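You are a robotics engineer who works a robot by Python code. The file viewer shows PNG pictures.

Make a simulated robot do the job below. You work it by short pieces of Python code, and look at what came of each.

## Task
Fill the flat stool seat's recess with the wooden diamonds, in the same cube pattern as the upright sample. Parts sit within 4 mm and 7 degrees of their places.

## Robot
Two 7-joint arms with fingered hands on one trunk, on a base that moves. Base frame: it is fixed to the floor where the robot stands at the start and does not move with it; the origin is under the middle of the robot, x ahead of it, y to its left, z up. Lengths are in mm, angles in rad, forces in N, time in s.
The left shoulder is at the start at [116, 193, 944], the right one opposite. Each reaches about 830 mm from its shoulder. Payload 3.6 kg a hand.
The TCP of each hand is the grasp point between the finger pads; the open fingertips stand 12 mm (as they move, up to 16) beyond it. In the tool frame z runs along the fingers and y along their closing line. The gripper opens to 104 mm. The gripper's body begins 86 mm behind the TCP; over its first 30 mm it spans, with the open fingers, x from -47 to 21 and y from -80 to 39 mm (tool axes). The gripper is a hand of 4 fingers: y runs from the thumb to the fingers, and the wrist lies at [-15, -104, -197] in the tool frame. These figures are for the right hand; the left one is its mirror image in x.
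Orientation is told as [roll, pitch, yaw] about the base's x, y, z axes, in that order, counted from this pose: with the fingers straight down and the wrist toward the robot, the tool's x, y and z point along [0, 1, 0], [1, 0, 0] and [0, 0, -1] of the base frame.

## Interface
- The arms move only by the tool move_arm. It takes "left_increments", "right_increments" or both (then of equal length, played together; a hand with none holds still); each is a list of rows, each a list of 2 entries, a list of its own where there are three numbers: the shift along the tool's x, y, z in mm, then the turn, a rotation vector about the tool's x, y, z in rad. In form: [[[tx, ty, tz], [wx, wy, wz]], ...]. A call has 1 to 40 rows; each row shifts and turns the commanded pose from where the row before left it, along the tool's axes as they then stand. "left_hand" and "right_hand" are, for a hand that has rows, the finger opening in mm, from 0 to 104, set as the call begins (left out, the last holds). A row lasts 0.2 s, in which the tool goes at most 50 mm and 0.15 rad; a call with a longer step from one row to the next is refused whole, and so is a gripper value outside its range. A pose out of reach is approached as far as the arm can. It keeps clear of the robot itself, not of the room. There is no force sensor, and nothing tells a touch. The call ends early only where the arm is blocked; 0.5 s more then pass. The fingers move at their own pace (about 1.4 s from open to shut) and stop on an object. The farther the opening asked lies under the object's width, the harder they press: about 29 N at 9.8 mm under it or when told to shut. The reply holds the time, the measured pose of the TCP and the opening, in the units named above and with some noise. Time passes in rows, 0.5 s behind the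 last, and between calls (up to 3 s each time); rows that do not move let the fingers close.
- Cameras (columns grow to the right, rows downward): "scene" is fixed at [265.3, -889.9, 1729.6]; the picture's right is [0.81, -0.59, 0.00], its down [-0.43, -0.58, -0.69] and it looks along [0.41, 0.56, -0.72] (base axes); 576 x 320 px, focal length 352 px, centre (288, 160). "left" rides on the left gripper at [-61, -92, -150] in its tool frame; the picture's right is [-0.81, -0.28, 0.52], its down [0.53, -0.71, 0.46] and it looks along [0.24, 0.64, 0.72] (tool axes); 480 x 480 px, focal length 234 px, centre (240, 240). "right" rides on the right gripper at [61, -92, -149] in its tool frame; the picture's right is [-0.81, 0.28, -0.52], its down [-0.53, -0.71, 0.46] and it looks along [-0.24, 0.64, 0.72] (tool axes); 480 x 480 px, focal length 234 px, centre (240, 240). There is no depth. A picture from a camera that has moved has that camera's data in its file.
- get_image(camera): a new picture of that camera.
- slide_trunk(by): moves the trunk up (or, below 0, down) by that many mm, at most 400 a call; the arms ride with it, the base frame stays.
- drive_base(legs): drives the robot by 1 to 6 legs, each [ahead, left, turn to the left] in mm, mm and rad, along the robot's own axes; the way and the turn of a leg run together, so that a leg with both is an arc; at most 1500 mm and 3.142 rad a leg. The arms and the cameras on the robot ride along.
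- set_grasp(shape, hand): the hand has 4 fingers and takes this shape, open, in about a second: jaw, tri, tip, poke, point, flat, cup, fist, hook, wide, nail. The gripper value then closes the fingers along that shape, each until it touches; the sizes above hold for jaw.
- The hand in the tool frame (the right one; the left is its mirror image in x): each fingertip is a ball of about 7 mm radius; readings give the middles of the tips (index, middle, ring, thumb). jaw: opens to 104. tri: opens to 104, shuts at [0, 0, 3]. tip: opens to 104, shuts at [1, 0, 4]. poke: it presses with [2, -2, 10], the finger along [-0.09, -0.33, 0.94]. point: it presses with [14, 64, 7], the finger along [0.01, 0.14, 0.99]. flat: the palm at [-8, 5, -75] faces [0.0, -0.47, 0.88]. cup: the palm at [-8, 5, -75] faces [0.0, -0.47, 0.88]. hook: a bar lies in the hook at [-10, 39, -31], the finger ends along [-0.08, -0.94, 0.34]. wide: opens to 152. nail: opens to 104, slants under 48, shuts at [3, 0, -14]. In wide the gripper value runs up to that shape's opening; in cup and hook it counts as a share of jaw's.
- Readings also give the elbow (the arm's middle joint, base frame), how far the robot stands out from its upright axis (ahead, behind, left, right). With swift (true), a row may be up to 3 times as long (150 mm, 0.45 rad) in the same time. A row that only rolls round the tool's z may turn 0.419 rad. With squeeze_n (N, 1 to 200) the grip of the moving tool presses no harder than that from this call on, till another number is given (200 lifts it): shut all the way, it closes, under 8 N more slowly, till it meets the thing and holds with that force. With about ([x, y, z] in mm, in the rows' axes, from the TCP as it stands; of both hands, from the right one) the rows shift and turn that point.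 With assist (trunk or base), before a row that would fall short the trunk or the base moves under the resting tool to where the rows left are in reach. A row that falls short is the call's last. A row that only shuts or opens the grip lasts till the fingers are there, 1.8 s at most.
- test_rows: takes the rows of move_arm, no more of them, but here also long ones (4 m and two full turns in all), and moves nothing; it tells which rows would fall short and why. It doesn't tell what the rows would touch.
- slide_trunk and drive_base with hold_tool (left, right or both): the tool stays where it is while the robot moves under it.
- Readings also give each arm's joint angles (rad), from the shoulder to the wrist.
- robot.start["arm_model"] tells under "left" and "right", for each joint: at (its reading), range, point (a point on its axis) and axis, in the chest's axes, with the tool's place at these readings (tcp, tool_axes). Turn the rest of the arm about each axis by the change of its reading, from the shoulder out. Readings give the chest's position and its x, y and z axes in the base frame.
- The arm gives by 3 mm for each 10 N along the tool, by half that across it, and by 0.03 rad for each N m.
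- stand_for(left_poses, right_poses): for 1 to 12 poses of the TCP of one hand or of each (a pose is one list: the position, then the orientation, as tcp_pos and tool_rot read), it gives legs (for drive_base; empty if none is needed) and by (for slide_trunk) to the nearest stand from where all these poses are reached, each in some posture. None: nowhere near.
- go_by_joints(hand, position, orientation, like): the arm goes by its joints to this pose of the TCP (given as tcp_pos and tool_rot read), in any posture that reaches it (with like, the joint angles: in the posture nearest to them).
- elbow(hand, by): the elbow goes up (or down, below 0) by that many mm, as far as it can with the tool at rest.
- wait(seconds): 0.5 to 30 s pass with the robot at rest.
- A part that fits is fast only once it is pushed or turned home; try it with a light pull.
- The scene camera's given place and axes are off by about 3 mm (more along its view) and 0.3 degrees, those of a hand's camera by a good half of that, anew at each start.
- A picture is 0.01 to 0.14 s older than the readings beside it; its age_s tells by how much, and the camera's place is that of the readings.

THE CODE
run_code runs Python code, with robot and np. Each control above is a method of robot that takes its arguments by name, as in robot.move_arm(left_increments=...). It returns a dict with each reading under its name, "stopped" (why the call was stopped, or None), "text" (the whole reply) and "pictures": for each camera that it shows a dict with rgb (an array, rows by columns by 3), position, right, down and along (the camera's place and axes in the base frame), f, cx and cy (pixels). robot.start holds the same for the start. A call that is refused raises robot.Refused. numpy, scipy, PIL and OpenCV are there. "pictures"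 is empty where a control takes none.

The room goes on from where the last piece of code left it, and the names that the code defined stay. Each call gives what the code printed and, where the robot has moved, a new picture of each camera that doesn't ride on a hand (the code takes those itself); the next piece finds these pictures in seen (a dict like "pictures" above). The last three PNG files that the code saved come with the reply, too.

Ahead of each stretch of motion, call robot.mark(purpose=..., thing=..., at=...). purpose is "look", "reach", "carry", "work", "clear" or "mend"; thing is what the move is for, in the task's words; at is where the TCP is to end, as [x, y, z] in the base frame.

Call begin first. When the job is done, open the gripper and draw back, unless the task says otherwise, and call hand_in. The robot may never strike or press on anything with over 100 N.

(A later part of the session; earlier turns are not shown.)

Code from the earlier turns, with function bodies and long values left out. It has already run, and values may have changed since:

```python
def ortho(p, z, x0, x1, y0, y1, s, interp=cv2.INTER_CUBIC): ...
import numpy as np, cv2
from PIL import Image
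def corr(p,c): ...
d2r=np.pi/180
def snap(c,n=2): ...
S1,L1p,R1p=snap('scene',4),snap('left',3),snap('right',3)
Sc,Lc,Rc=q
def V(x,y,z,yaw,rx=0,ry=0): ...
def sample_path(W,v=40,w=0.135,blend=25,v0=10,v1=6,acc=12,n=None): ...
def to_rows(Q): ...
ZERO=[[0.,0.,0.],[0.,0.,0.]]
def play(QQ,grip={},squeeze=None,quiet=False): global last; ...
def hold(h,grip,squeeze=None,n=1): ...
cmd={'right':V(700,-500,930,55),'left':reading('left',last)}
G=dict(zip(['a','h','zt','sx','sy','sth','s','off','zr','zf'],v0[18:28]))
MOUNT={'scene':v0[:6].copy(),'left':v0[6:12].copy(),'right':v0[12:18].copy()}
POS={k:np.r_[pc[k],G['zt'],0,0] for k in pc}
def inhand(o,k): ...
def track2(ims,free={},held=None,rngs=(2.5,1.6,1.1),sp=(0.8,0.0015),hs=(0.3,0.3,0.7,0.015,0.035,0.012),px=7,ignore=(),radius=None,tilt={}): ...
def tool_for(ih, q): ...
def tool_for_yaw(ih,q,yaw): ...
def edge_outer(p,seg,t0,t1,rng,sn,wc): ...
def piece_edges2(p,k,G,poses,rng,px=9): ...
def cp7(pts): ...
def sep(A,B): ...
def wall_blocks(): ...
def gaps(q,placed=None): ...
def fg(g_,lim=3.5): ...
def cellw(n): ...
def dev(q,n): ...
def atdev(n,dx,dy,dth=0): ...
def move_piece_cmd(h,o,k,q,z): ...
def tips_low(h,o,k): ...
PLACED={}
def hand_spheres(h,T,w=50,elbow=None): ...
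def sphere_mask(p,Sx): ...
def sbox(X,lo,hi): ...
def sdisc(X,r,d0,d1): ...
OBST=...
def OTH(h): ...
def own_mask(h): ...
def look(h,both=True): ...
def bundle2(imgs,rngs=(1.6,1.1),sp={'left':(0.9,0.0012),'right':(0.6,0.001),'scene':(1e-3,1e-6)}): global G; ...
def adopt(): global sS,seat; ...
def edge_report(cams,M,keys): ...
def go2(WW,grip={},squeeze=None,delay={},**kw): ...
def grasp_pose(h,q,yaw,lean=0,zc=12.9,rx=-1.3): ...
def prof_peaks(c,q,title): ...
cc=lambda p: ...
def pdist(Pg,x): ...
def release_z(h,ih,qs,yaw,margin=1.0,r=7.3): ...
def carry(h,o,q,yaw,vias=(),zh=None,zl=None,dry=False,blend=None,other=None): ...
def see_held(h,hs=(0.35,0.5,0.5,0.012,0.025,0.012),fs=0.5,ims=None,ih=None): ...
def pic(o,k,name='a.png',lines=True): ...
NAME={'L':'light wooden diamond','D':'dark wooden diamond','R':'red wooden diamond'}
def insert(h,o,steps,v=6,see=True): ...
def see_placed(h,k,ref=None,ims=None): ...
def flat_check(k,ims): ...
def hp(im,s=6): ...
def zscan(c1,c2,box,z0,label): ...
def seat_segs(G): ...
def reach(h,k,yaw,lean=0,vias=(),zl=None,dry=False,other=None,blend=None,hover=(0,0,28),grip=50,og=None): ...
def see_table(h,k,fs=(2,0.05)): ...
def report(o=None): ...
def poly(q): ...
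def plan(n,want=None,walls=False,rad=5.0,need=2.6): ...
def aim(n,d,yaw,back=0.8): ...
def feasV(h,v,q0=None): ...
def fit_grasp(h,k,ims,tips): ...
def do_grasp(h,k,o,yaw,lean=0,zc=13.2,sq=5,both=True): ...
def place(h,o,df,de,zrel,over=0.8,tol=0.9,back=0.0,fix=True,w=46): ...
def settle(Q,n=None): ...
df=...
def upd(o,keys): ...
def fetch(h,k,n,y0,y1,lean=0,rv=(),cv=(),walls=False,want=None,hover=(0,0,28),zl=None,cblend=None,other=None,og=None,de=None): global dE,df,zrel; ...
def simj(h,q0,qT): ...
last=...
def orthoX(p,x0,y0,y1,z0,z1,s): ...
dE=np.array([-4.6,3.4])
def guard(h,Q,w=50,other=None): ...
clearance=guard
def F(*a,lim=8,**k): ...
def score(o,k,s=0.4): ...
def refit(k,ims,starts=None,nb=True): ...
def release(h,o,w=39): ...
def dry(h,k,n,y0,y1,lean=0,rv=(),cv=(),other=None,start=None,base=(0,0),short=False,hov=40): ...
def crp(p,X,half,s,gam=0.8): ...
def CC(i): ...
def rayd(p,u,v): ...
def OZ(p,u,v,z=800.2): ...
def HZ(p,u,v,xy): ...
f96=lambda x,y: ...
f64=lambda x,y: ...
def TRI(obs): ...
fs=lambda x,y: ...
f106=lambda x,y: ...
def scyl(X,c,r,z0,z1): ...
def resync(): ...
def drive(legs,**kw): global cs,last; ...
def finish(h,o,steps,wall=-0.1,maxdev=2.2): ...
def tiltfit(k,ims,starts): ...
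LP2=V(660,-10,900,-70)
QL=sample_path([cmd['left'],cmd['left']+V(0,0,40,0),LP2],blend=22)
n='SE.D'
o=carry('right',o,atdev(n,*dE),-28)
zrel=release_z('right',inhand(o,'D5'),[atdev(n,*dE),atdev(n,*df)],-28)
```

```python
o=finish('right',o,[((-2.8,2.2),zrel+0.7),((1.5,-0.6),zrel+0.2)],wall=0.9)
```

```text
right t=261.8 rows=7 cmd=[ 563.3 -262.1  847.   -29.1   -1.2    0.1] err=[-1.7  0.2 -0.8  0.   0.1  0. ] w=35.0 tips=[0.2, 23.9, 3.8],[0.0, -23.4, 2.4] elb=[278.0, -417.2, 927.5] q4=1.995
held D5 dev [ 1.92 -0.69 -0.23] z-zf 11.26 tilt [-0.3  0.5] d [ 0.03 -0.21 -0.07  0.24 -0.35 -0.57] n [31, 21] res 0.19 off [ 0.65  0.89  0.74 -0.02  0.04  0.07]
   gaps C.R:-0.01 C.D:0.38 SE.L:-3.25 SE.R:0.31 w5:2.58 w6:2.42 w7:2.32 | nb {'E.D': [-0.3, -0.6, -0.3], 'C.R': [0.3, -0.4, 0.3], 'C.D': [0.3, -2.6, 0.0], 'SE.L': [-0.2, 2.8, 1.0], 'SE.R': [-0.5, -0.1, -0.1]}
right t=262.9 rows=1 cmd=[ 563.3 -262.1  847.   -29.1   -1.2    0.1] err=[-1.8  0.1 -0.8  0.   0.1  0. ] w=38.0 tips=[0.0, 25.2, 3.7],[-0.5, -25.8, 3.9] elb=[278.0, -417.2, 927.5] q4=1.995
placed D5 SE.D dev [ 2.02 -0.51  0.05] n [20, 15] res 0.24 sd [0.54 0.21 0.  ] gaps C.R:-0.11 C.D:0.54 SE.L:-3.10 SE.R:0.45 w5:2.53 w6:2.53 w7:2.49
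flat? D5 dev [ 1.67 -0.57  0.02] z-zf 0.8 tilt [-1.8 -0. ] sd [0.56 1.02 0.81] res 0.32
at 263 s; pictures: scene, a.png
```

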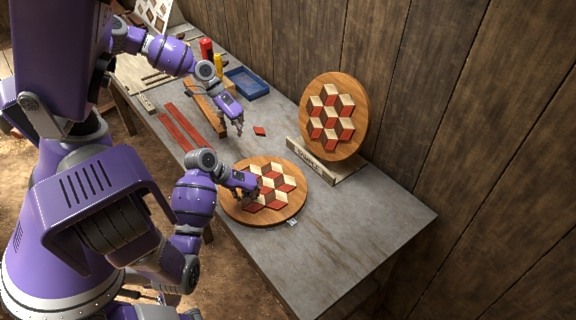

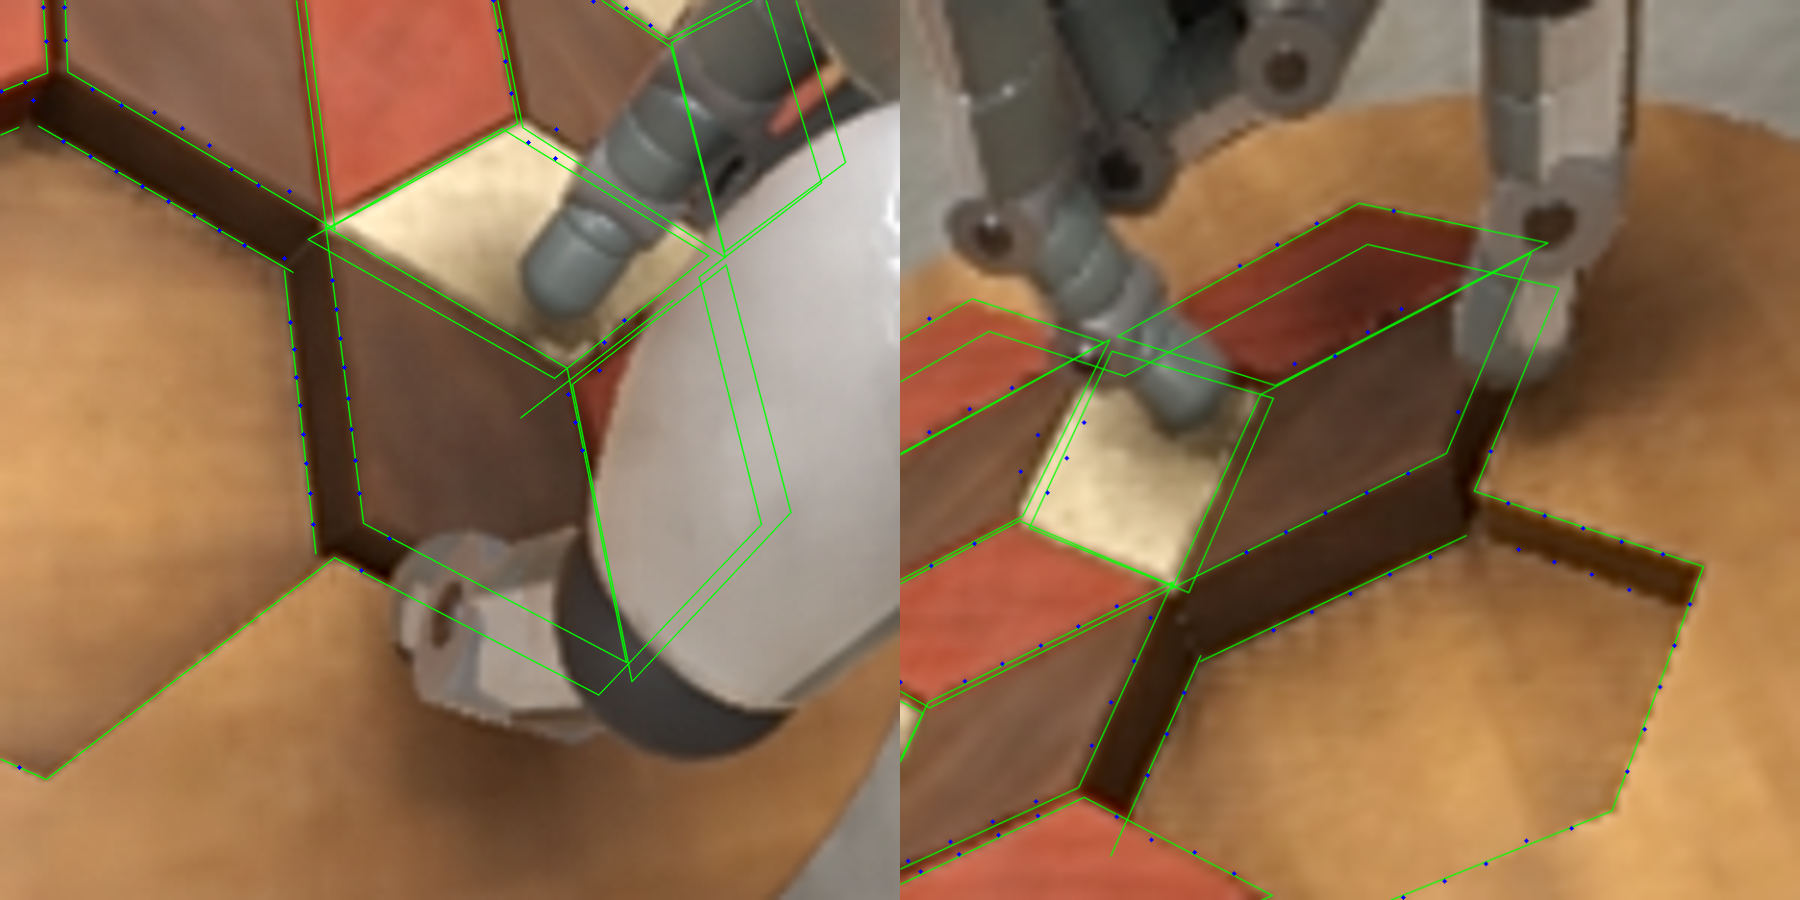

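```python
POS['L6'][:3]=atdev('SE.L',1.4,-0.2,0.2);POS['D4'][:3]=atdev('C.D',0.8,-1.0,-0.2);POS['D5'][:3]=atdev('SE.D',1.6,-0.55,0)
N=8;sc=[snap('scene') for i in range(N)];s=dict(sc[0]);s['rgb']=np.mean([x['rgb'] for x in sc],0).astype(np.uint8)
Image.fromarray(Sc['rgb']).crop((90,0,250,110)).resize((1920,1320),Image.LANCZOS).save('a.png')
Image.fromarray(Sc['rgb']).resize((1728,960),Image.LANCZOS).save('b.png')
Image.fromarray(L1p['rgb']).crop((0,290,220,480)).resize((1540,1330),Image.LANCZOS).save('c.png')
print(Sc['position']-s['position'],Sc['along']-s['along'],last['stands out'])
```

```text
[-1.89074152  0.69740989  0.36631536] [-0.00249921  0.00168569 -0.00010518] [534.0, 260.0, 521.0, 260.0]
at 263 s; pictures: a.png, b.png, c.png
```

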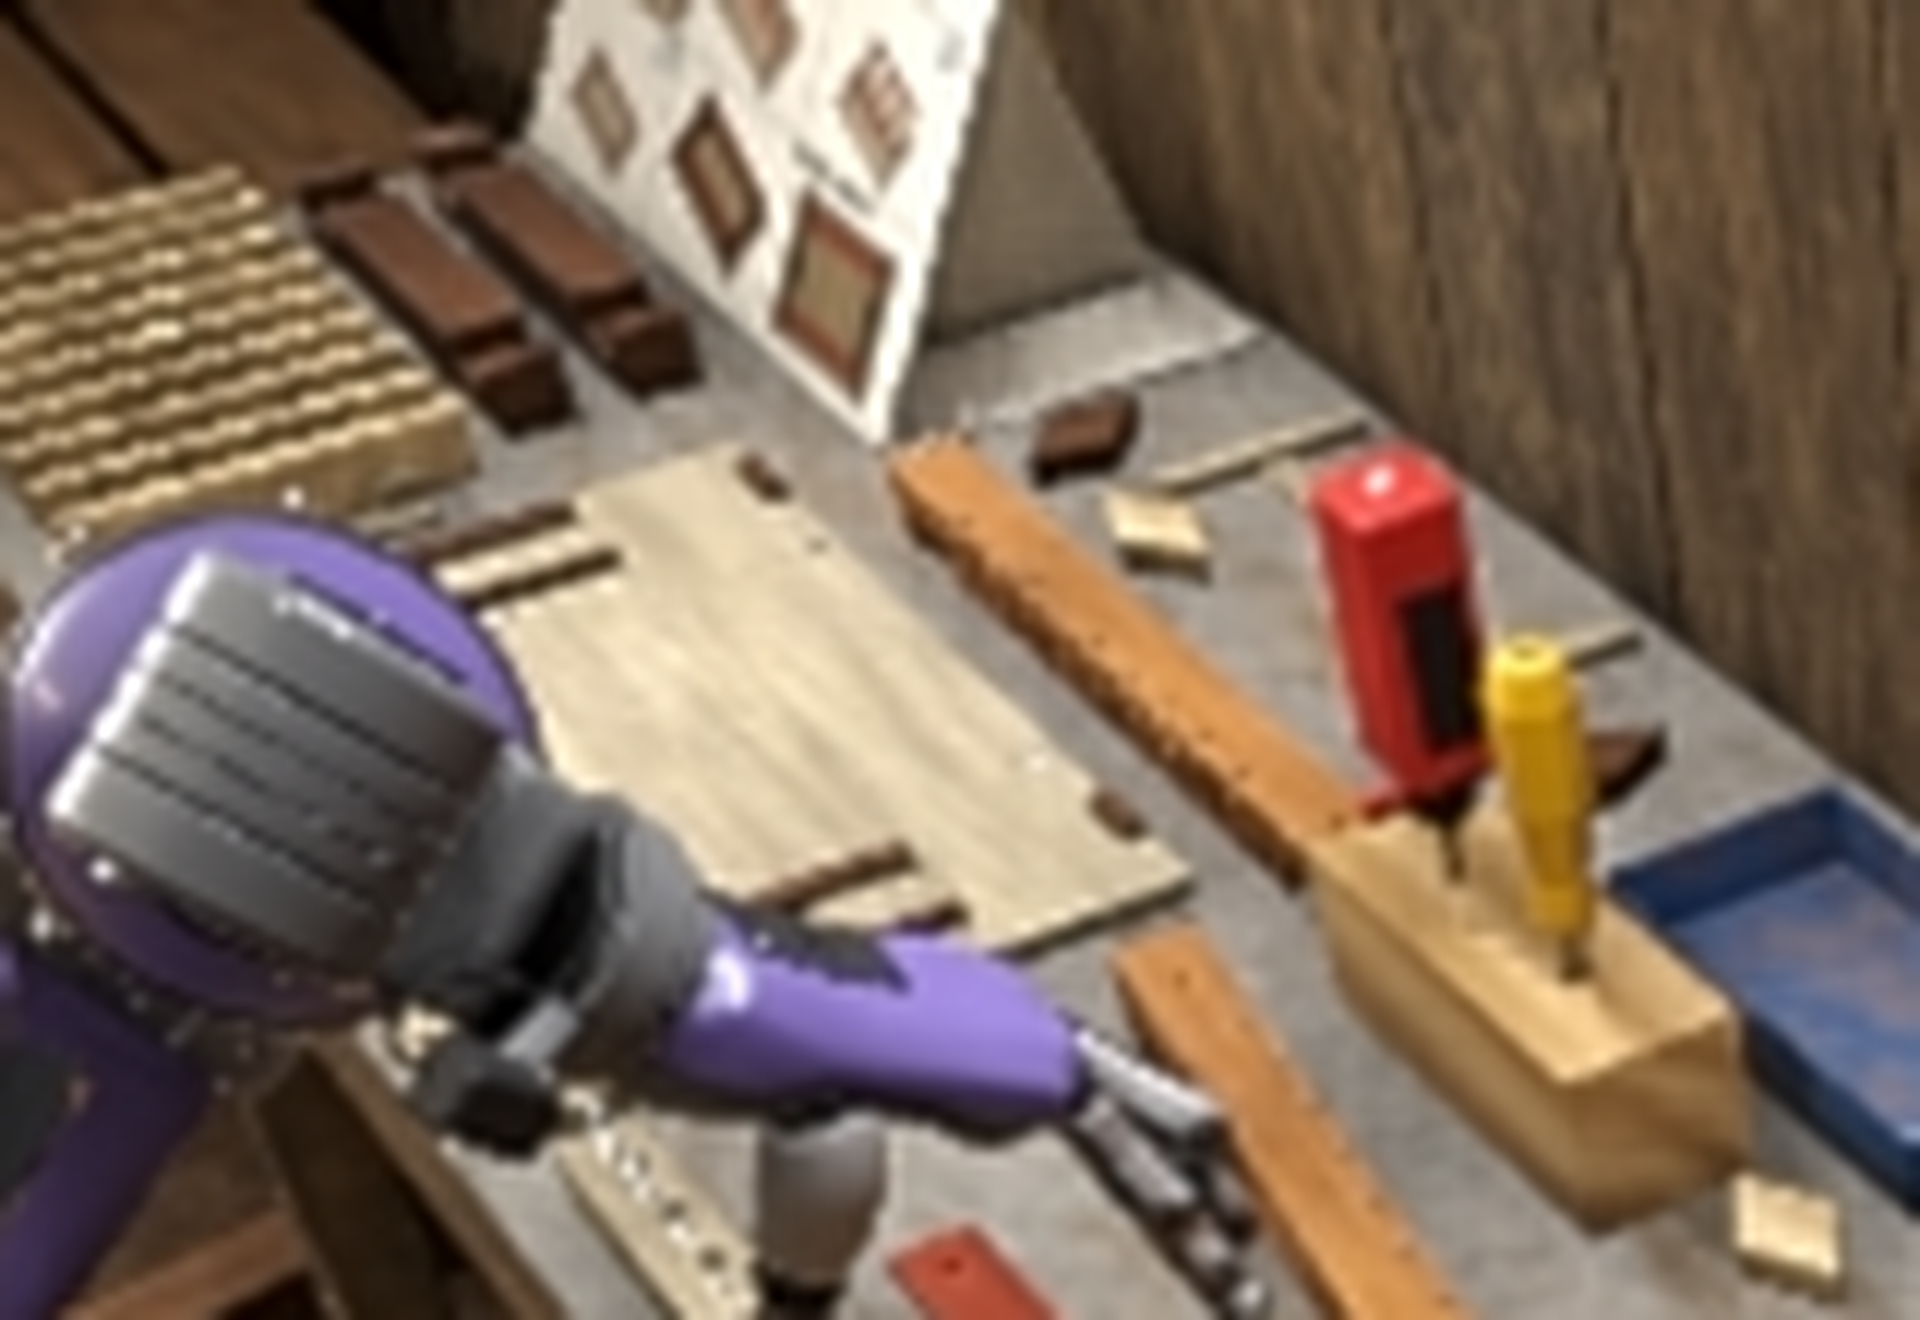

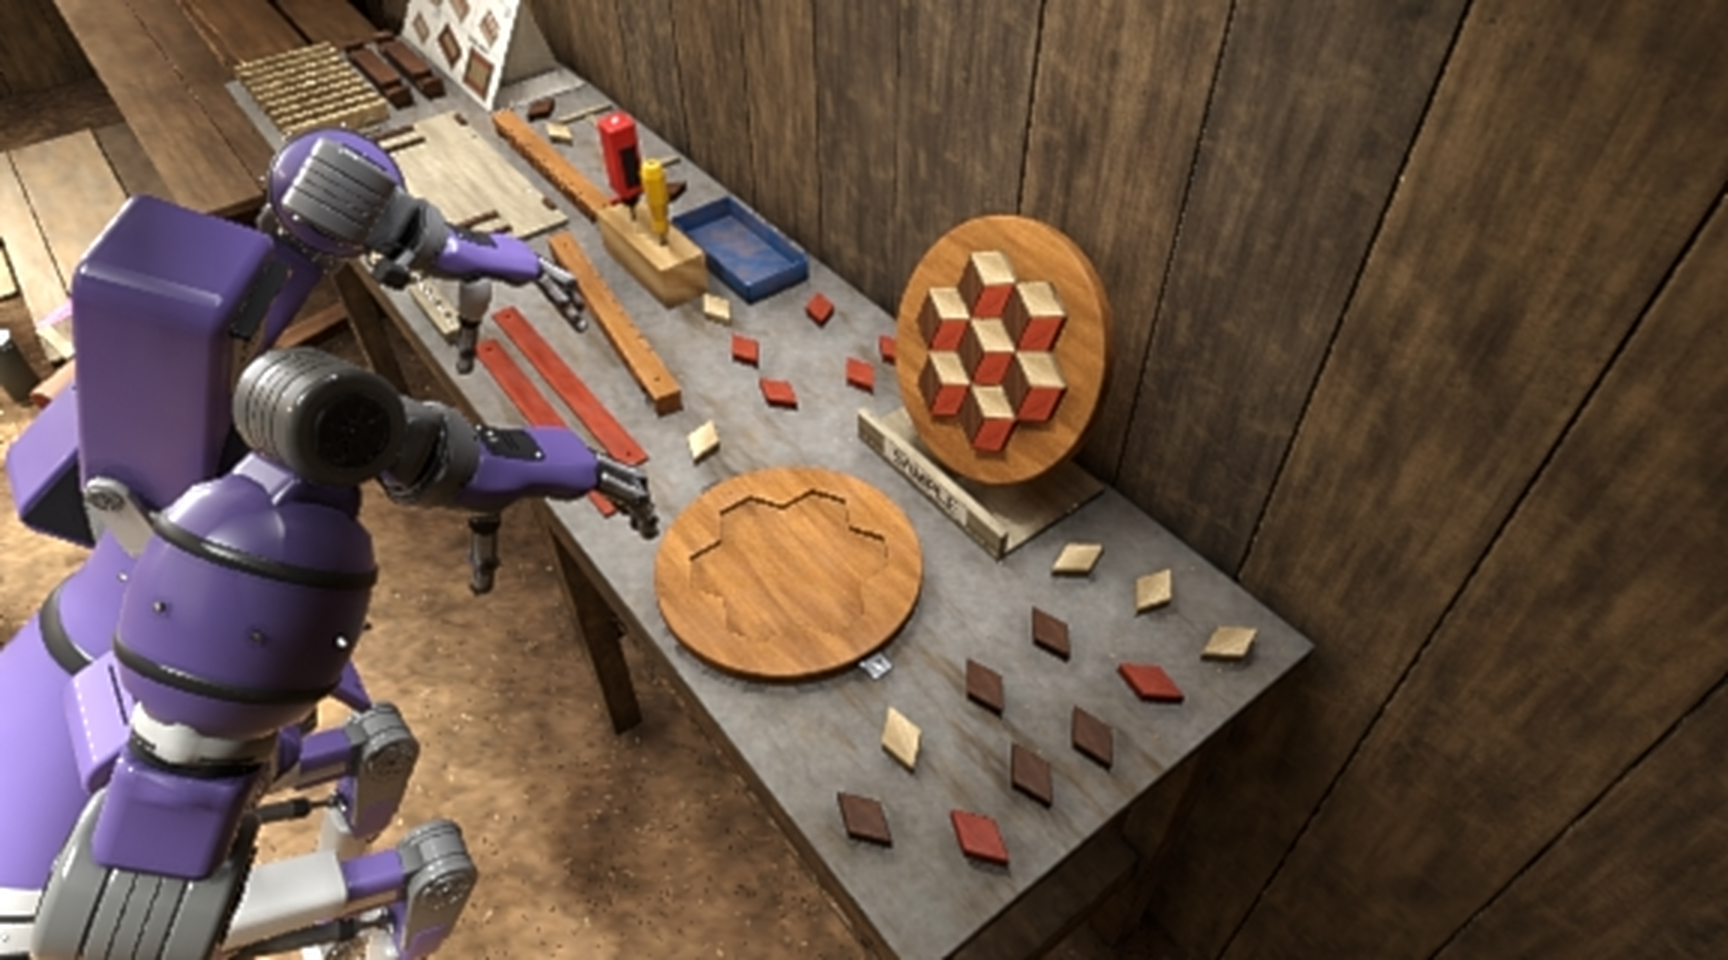

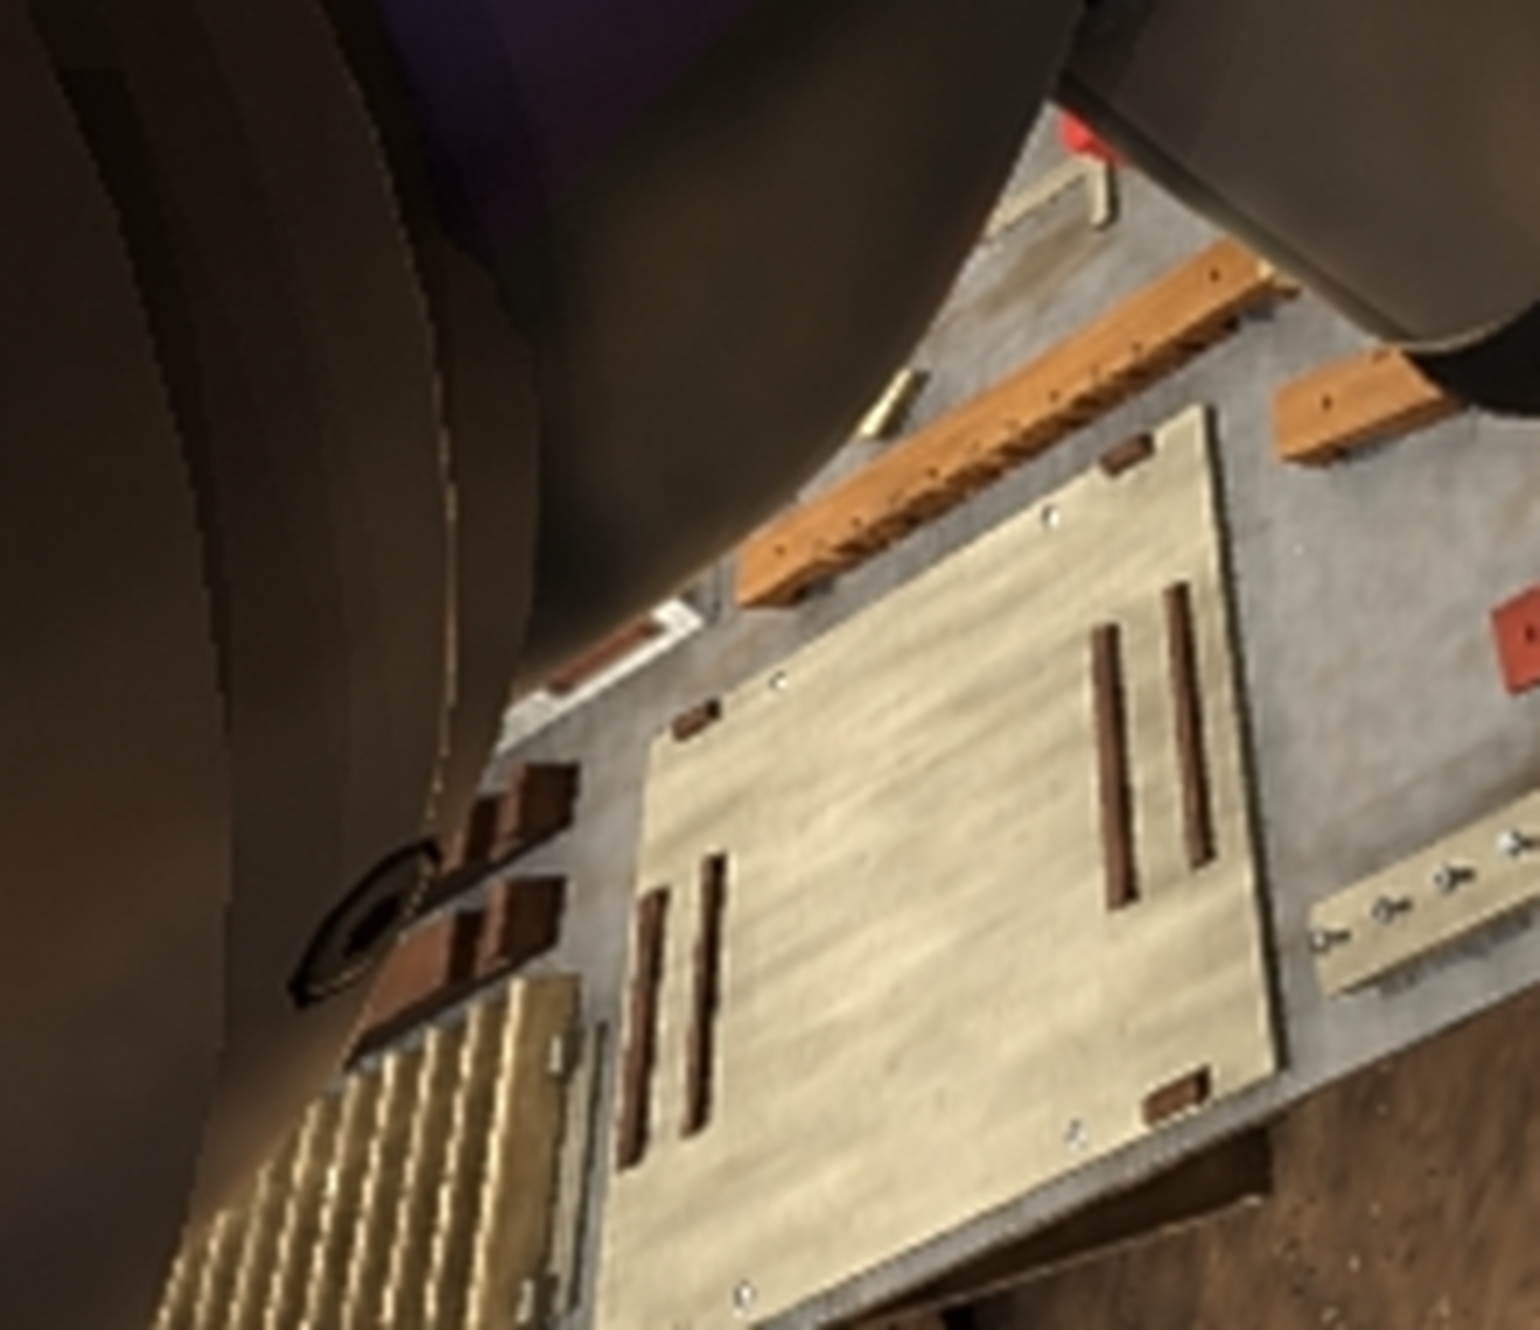

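```python
fa=lambda x,y:(90+x/12,y/12);fc=lambda x,y:(x/7,290+y/7);cl1=corr(L1p,MOUNT['left'])
P_=lambda L_,z,p=Sc,f=fa:[OZ(p,*f(*u),z)[:2].round().tolist() for u in L_]
print('L7',P_([(1105,488),(1186,497),(1208,548),(1126,540)],818))
print('D7',P_([(1033,452),(1058,402),(1135,390),(1110,440)],818))
print('D6',P_([(1665,725),(1600,735),(1600,775)],818))
print('card foot',P_([(878,442),(520,140)],800),P_([(705,625),(500,750)],800,cl1,fc),'plate',P_([(960,422),(1255,337),(1150,275),(915,350)],803))
ft=OZ(Sc,*fa(878,442));d=rayd(Sc,*fa(995,0));print('card edge',Sc['position']+d*(ft[1]+5-Sc['position'][1])/d[1])
print('bar',P_([(890,458),(962,438),(1300,850)],830),P_([(738,600),(738,540),(1270,275),(1240,242)],830,cl1,fc))
print('strips',P_([(1150,483),(1370,422),(1570,655),(1640,635),(1265,465),(1300,490)],805),P_([(1100,225),(1095,165),(985,232)],805,cl1,fc))
print('L7 from left cam',P_([(912,372),(865,432)],818,cl1,fc))
Image.fromarray(ortho(Sc,805,700,1030,450,1150,2)).save('a.png')
Image.fromarray(ortho(Sc,0,-400,600,300,1500,1)).save('b.png')
Image.fromarray(ortho(cl1,0,-400,600,300,1500,1)).save('c.png')
```

```text
L7 [[837.0, 858.0], [863.0, 829.0], [851.0, 782.0], [825.0, 809.0]]
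D7 [[825.0, 908.0], [854.0, 945.0], [887.0, 935.0], [858.0, 898.0]]
D6 [[939.0, 537.0], [914.0, 546.0], [899.0, 519.0]]
card foot [[783.0, 994.0], [760.0, 1408.0]] [[782.0, 981.0], [779.0, 1182.0]] plate [[819.0, 984.0], [966.0, 981.0], [953.0, 1070.0], [830.0, 1064.0]]
card edge [885.36765001 998.45363367 972.93847803]
bar [[765.0, 916.0], [798.0, 915.0], [770.0, 521.0]] [[768.0, 907.0], [804.0, 912.0], [775.0, 484.0], [802.0, 501.0]]
strips [[864.0, 875.0], [970.0, 869.0], [944.0, 631.0], [976.0, 628.0], [913.0, 860.0], [915.0, 829.0]] [[878.0, 629.0], [919.0, 631.0], [921.0, 728.0]]
L7 from left cam [[850.0, 776.0], [830.0, 817.0]]
at 263 s; pictures: a.png, b.png, c.png
```

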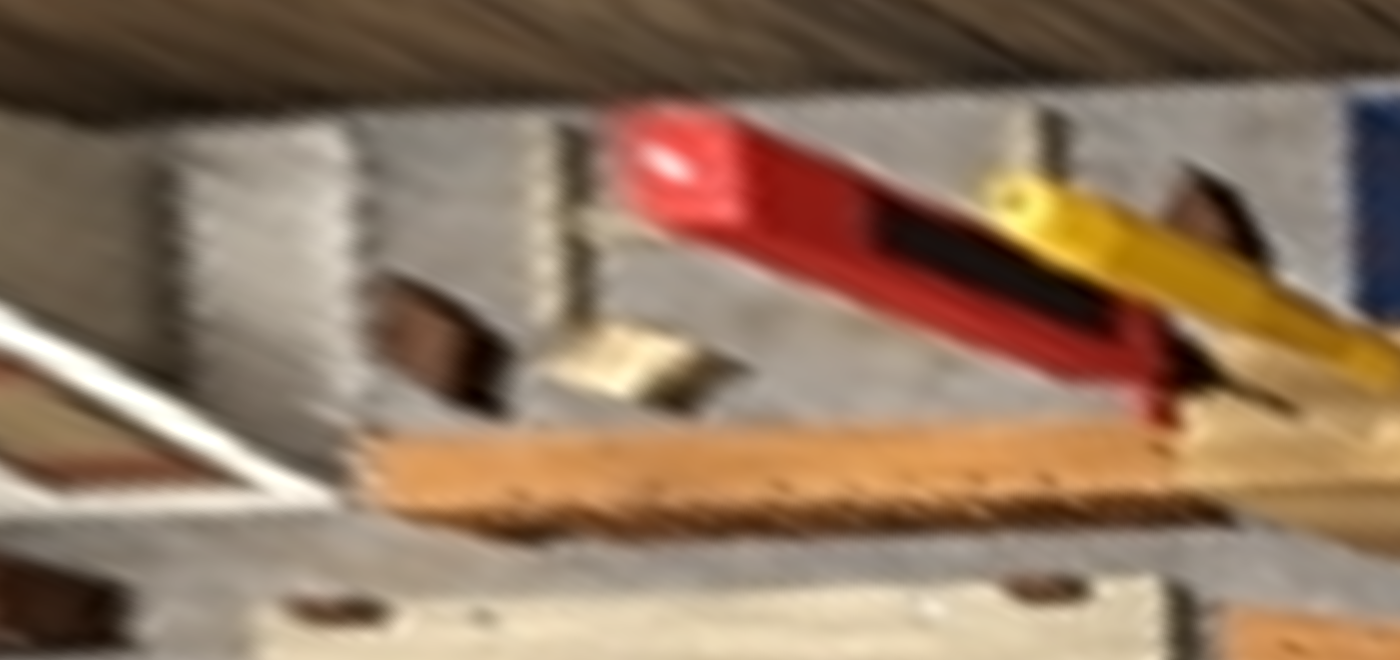

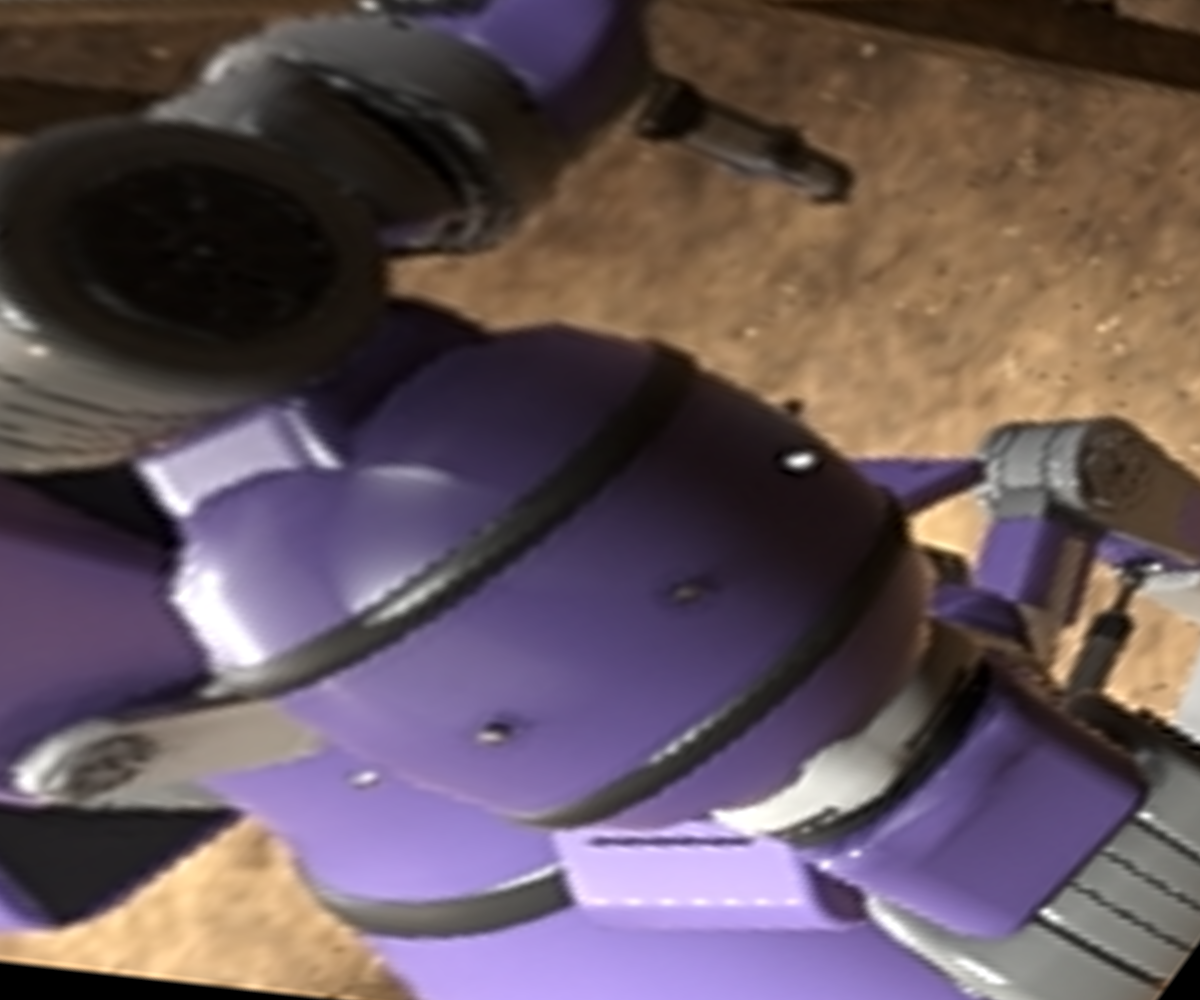

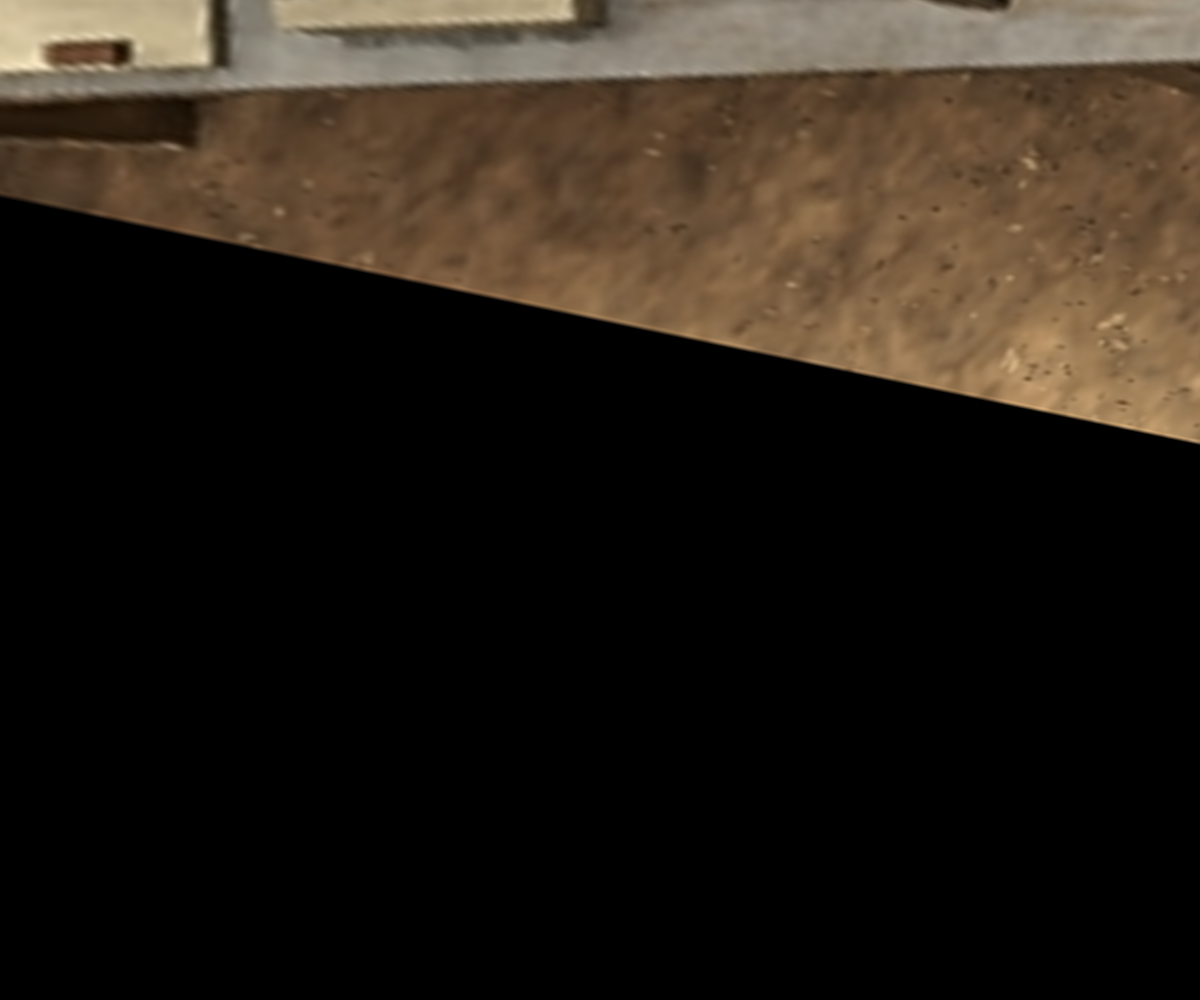

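```python
def scard(X):
    n=np.array([-0.861,0,0.509]);dep=(X-[780,0,800])@n;up=(X-[780,0,800])@np.array([0.509,0,0.861])
    d=np.stack([np.maximum(dep,-dep-250),978-X[:,1],np.maximum(-up,up-330)],1);return np.linalg.norm(np.maximum(d,0),axis=1)+np.minimum(d.max(1),0)
OBST['card']=scard;OBST['bar2']=lambda X:sbox(X,(763,480,790),(805,918,834))
OBST['jig']=lambda X:np.minimum(np.minimum(sbox(X,(862,862,790),(975,882,812)),sbox(X,(872,620,790),(980,640,812))),sbox(X,(910,630,790),(930,870,812)))
OBST['ply']=lambda X:sbox(X,(440,490,790),(735,920,828))
POS['L7']=np.array([844,817,100*d2r,G['zt'],0,0]);POS['D7']=np.array([856,918,24*d2r,G['zt'],0,0]);POS['D6']=np.array([908,530,12*d2r,G['zt'],0,0])
TR=V(595,-285,915,25);TL=V(605,-15,915,-45)
B=np.array([260-174.,730+250.]);sh=V(*B,0,0)
for h,k,y,ln in [('right','L7',40,0),('right','L7',40,-10),('left','D7',-36,0),('left','D7',-36,12),('left','D6',-48,0)]:
    gp=grasp_pose(h,POS[k],y,ln,13.3);print(h,k,gp.round(),clearance(h,[gp,gp+V(0,0,30,0)],50),clearance(h,[gp],44))
QR=sample_path([cmd['right'],cmd['right']+V(0,0,35,0),TR],blend=22);QL=sample_path([cmd['left'],TL],n=len(QR)-1)
print(clearance('right',QR,45,QL))
def lin(W,step=150):
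    Q=[np.array(W[0],float)[None]]
    for a,b in zip(W[:-1],W[1:]):
        nn=int(max(1,np.ceil(max(np.linalg.norm((b-a)[:3])/step,np.abs((b-a)[3:]).max()/30))));Q.append(np.linspace(a,b,nn+1)[1:])
    return np.concatenate(Q)
def test2(Wr,Wl):
    r=to_rows(lin(Wr));l=to_rows(lin(Wl));n=max(len(r),len(l))
    t=robot.test_rows(right_increments=r+[ZERO]*(n-len(r)),left_increments=l+[ZERO]*(n-len(l)))['text'].split('\n');print(len(r),len(l),[x[:200] for x in t if 'fingertips' not in x])
gR=grasp_pose('right',POS['L7'],40,0,13.3)-sh;gL=grasp_pose('left',POS['D7'],-36,10,13.3)-sh;up=V(0,0,40,0)
test2([cmd['right'],cmd['right']+up,TR,gR+up,gR,gR+2*up,TR],[cmd['left'],TL])
test2([cmd['right'],cmd['right']+up,TR],[cmd['left'],TL,TL,TL,TL,gL+up,gL,gL+2*up,TL])
for f in np.linspace(0,1,21):
    c=[clearance('right',[TR+sh*f],50),clearance('left',[TL+sh*f],50)]
    if c[0] or c[1]: print(round(f,2),c)
```

```text
right L7 [846. 818. 819.  40.  -1.   0.] {'bar2': 2, 'jig': 15} {'bar2': 4, 'jig': 17}
right L7 [846. 819. 819.  40.  -1. -10.] {'bar2': 0, 'jig': 14} {'bar2': 1, 'jig': 16}
left D7 [857. 917. 819. -36.  -1.   0.] {'card': 3, 'bar2': 18, 'jig': 9} {'card': 3, 'bar2': 19, 'jig': 10}
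left D7 [857. 917. 818. -36.  -1.  12.] {'card': 29, 'bar2': 13, 'jig': 8} {'card': 29, 'bar2': 13, 'jig': 10}
left D6 [909. 529. 819. -48.  -1.   0.] {'wall': 39, 'tray': 53, 'jig': 57} {'wall': 39, 'tray': 55, 'jig': 59}
{}
9 1 ['every row is in reach']
3 10 ['every row is in reach']
0.45 [{}, {'drivers': 57}]
0.7 [{'drivers': 51}, {}]
0.75 [{'drivers': 46}, {}]
at 263 s; pictures: scene
```

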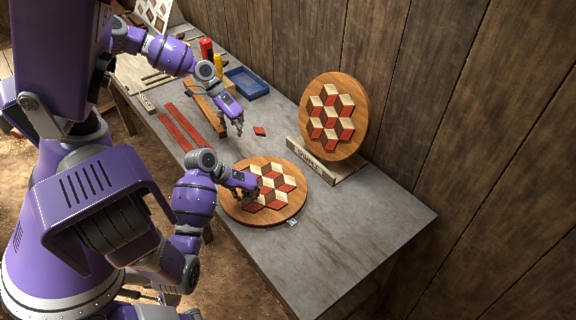

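```python
robot.mark(purpose='clear',thing=NAME['D'],at=[float(x) for x in TR[:3]]);play({'right':QR,'left':QL},{'right':46,'left':48})
ims=look('right');o=track2(ims,free={k:(0.8,0.015) for k in PLACED},px=6);report(o)
Image.fromarray(np.hstack([ims[0]['rgb'],ims[1]['rgb']])).resize((1920,960),Image.LANCZOS).save('b.png')
robot.mark(purpose='reach',thing=NAME['L'],at=[846.,818.,819.]);drive([[86,980,0]])
ims=look('right')
Image.fromarray(np.hstack([ims[0]['rgb'],ims[1]['rgb']])).resize((1920,960),Image.LANCZOS).save('c.png')
```

```text
right t=268.0 rows=11 cmd=[ 595. -285.  915.   25.    0.    0.] err=[-1.1  0.7 -1.2 -0.  -0.3 -0. ] w=46.0 tips=[-0.3, 29.9, 4.2],[0.3, -31.1, 3.6] elb=[351.0, -540.3, 963.3] q4=2.224
left t=268.0 rows=11 cmd=[605. -15. 915. -45.   0.   0.] err=[-1.2 -1.3 -2.3  0.1  0.1  0.2] w=48.5 tips=[0.6, 31.6, 4.9],[0.4, -31.4, 3.1] elb=[286.5, 122.1, 985.0] q4=2.068
   NE.L  L2 [ 0.6  0.1 -0. ] ([1, 7], 0.21)
   NE.R  R6 [0.5 0.2 0.4] ([0, 6], 0.46)
   NE.D  D1 [ 0.2 -1.7 -0. ] ([4, 9], 0.4)
   E.L   L3 [ 0.8  0.1 -0.3] ([1, 6], 0.15)
   E.R   R7 [ 0.9  0.5 -0.6] ([0, 8], 0.27)
   E.D   D2 [ 0.3 -1.5 -0.2] ([5, 12], 0.3)
   NW.L  L4 [ 0.4 -0.2  0.7] ([9, 5], 0.16)
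   NW.R  R4 [-0.3 -0.5  0.6] ([3, 3], 0.2)
   NW.D  D3 [ 0.9 -1.5  0.6] ([7, 8], 0.44)
   C.L   L5 [ 1.2 -0.4  0.6] ([13, 8], 0.28)
   C.R   R5 [-0.1 -0.2  0.1] ([9, 8], 0.12)
   C.D   D4 [ 0.8 -2.1  0.2] ([13, 22], 0.36)
   W.L   L1 [0.7 0.4 1.5] ([21, 19], 0.34)
   W.R   R1 [-0.3 -0.7  1.3] ([27, 20], 0.39)
   SE.L  L6 [ 2.  -0.2  0.1] ([4, 7], 0.26)
   SE.R  R2 [-0.5  0.   0. ] ([11, 11], 0.38)
   SE.D  D5 [ 2.2 -0.8  0.3] ([25, 28], 0.5)
base [265.    728.8    -0.001] chest [301.1, 727.2, 1242.4] stopped None t 276.8 {'right': array([684.3, 691.8, 914. ,  24.8,   0. ,   0. ]), 'left': array([696.2, 961. , 914.5, -45. ,   0. ,   0. ])}
at 277 s; pictures: scene, b.png, c.png
```

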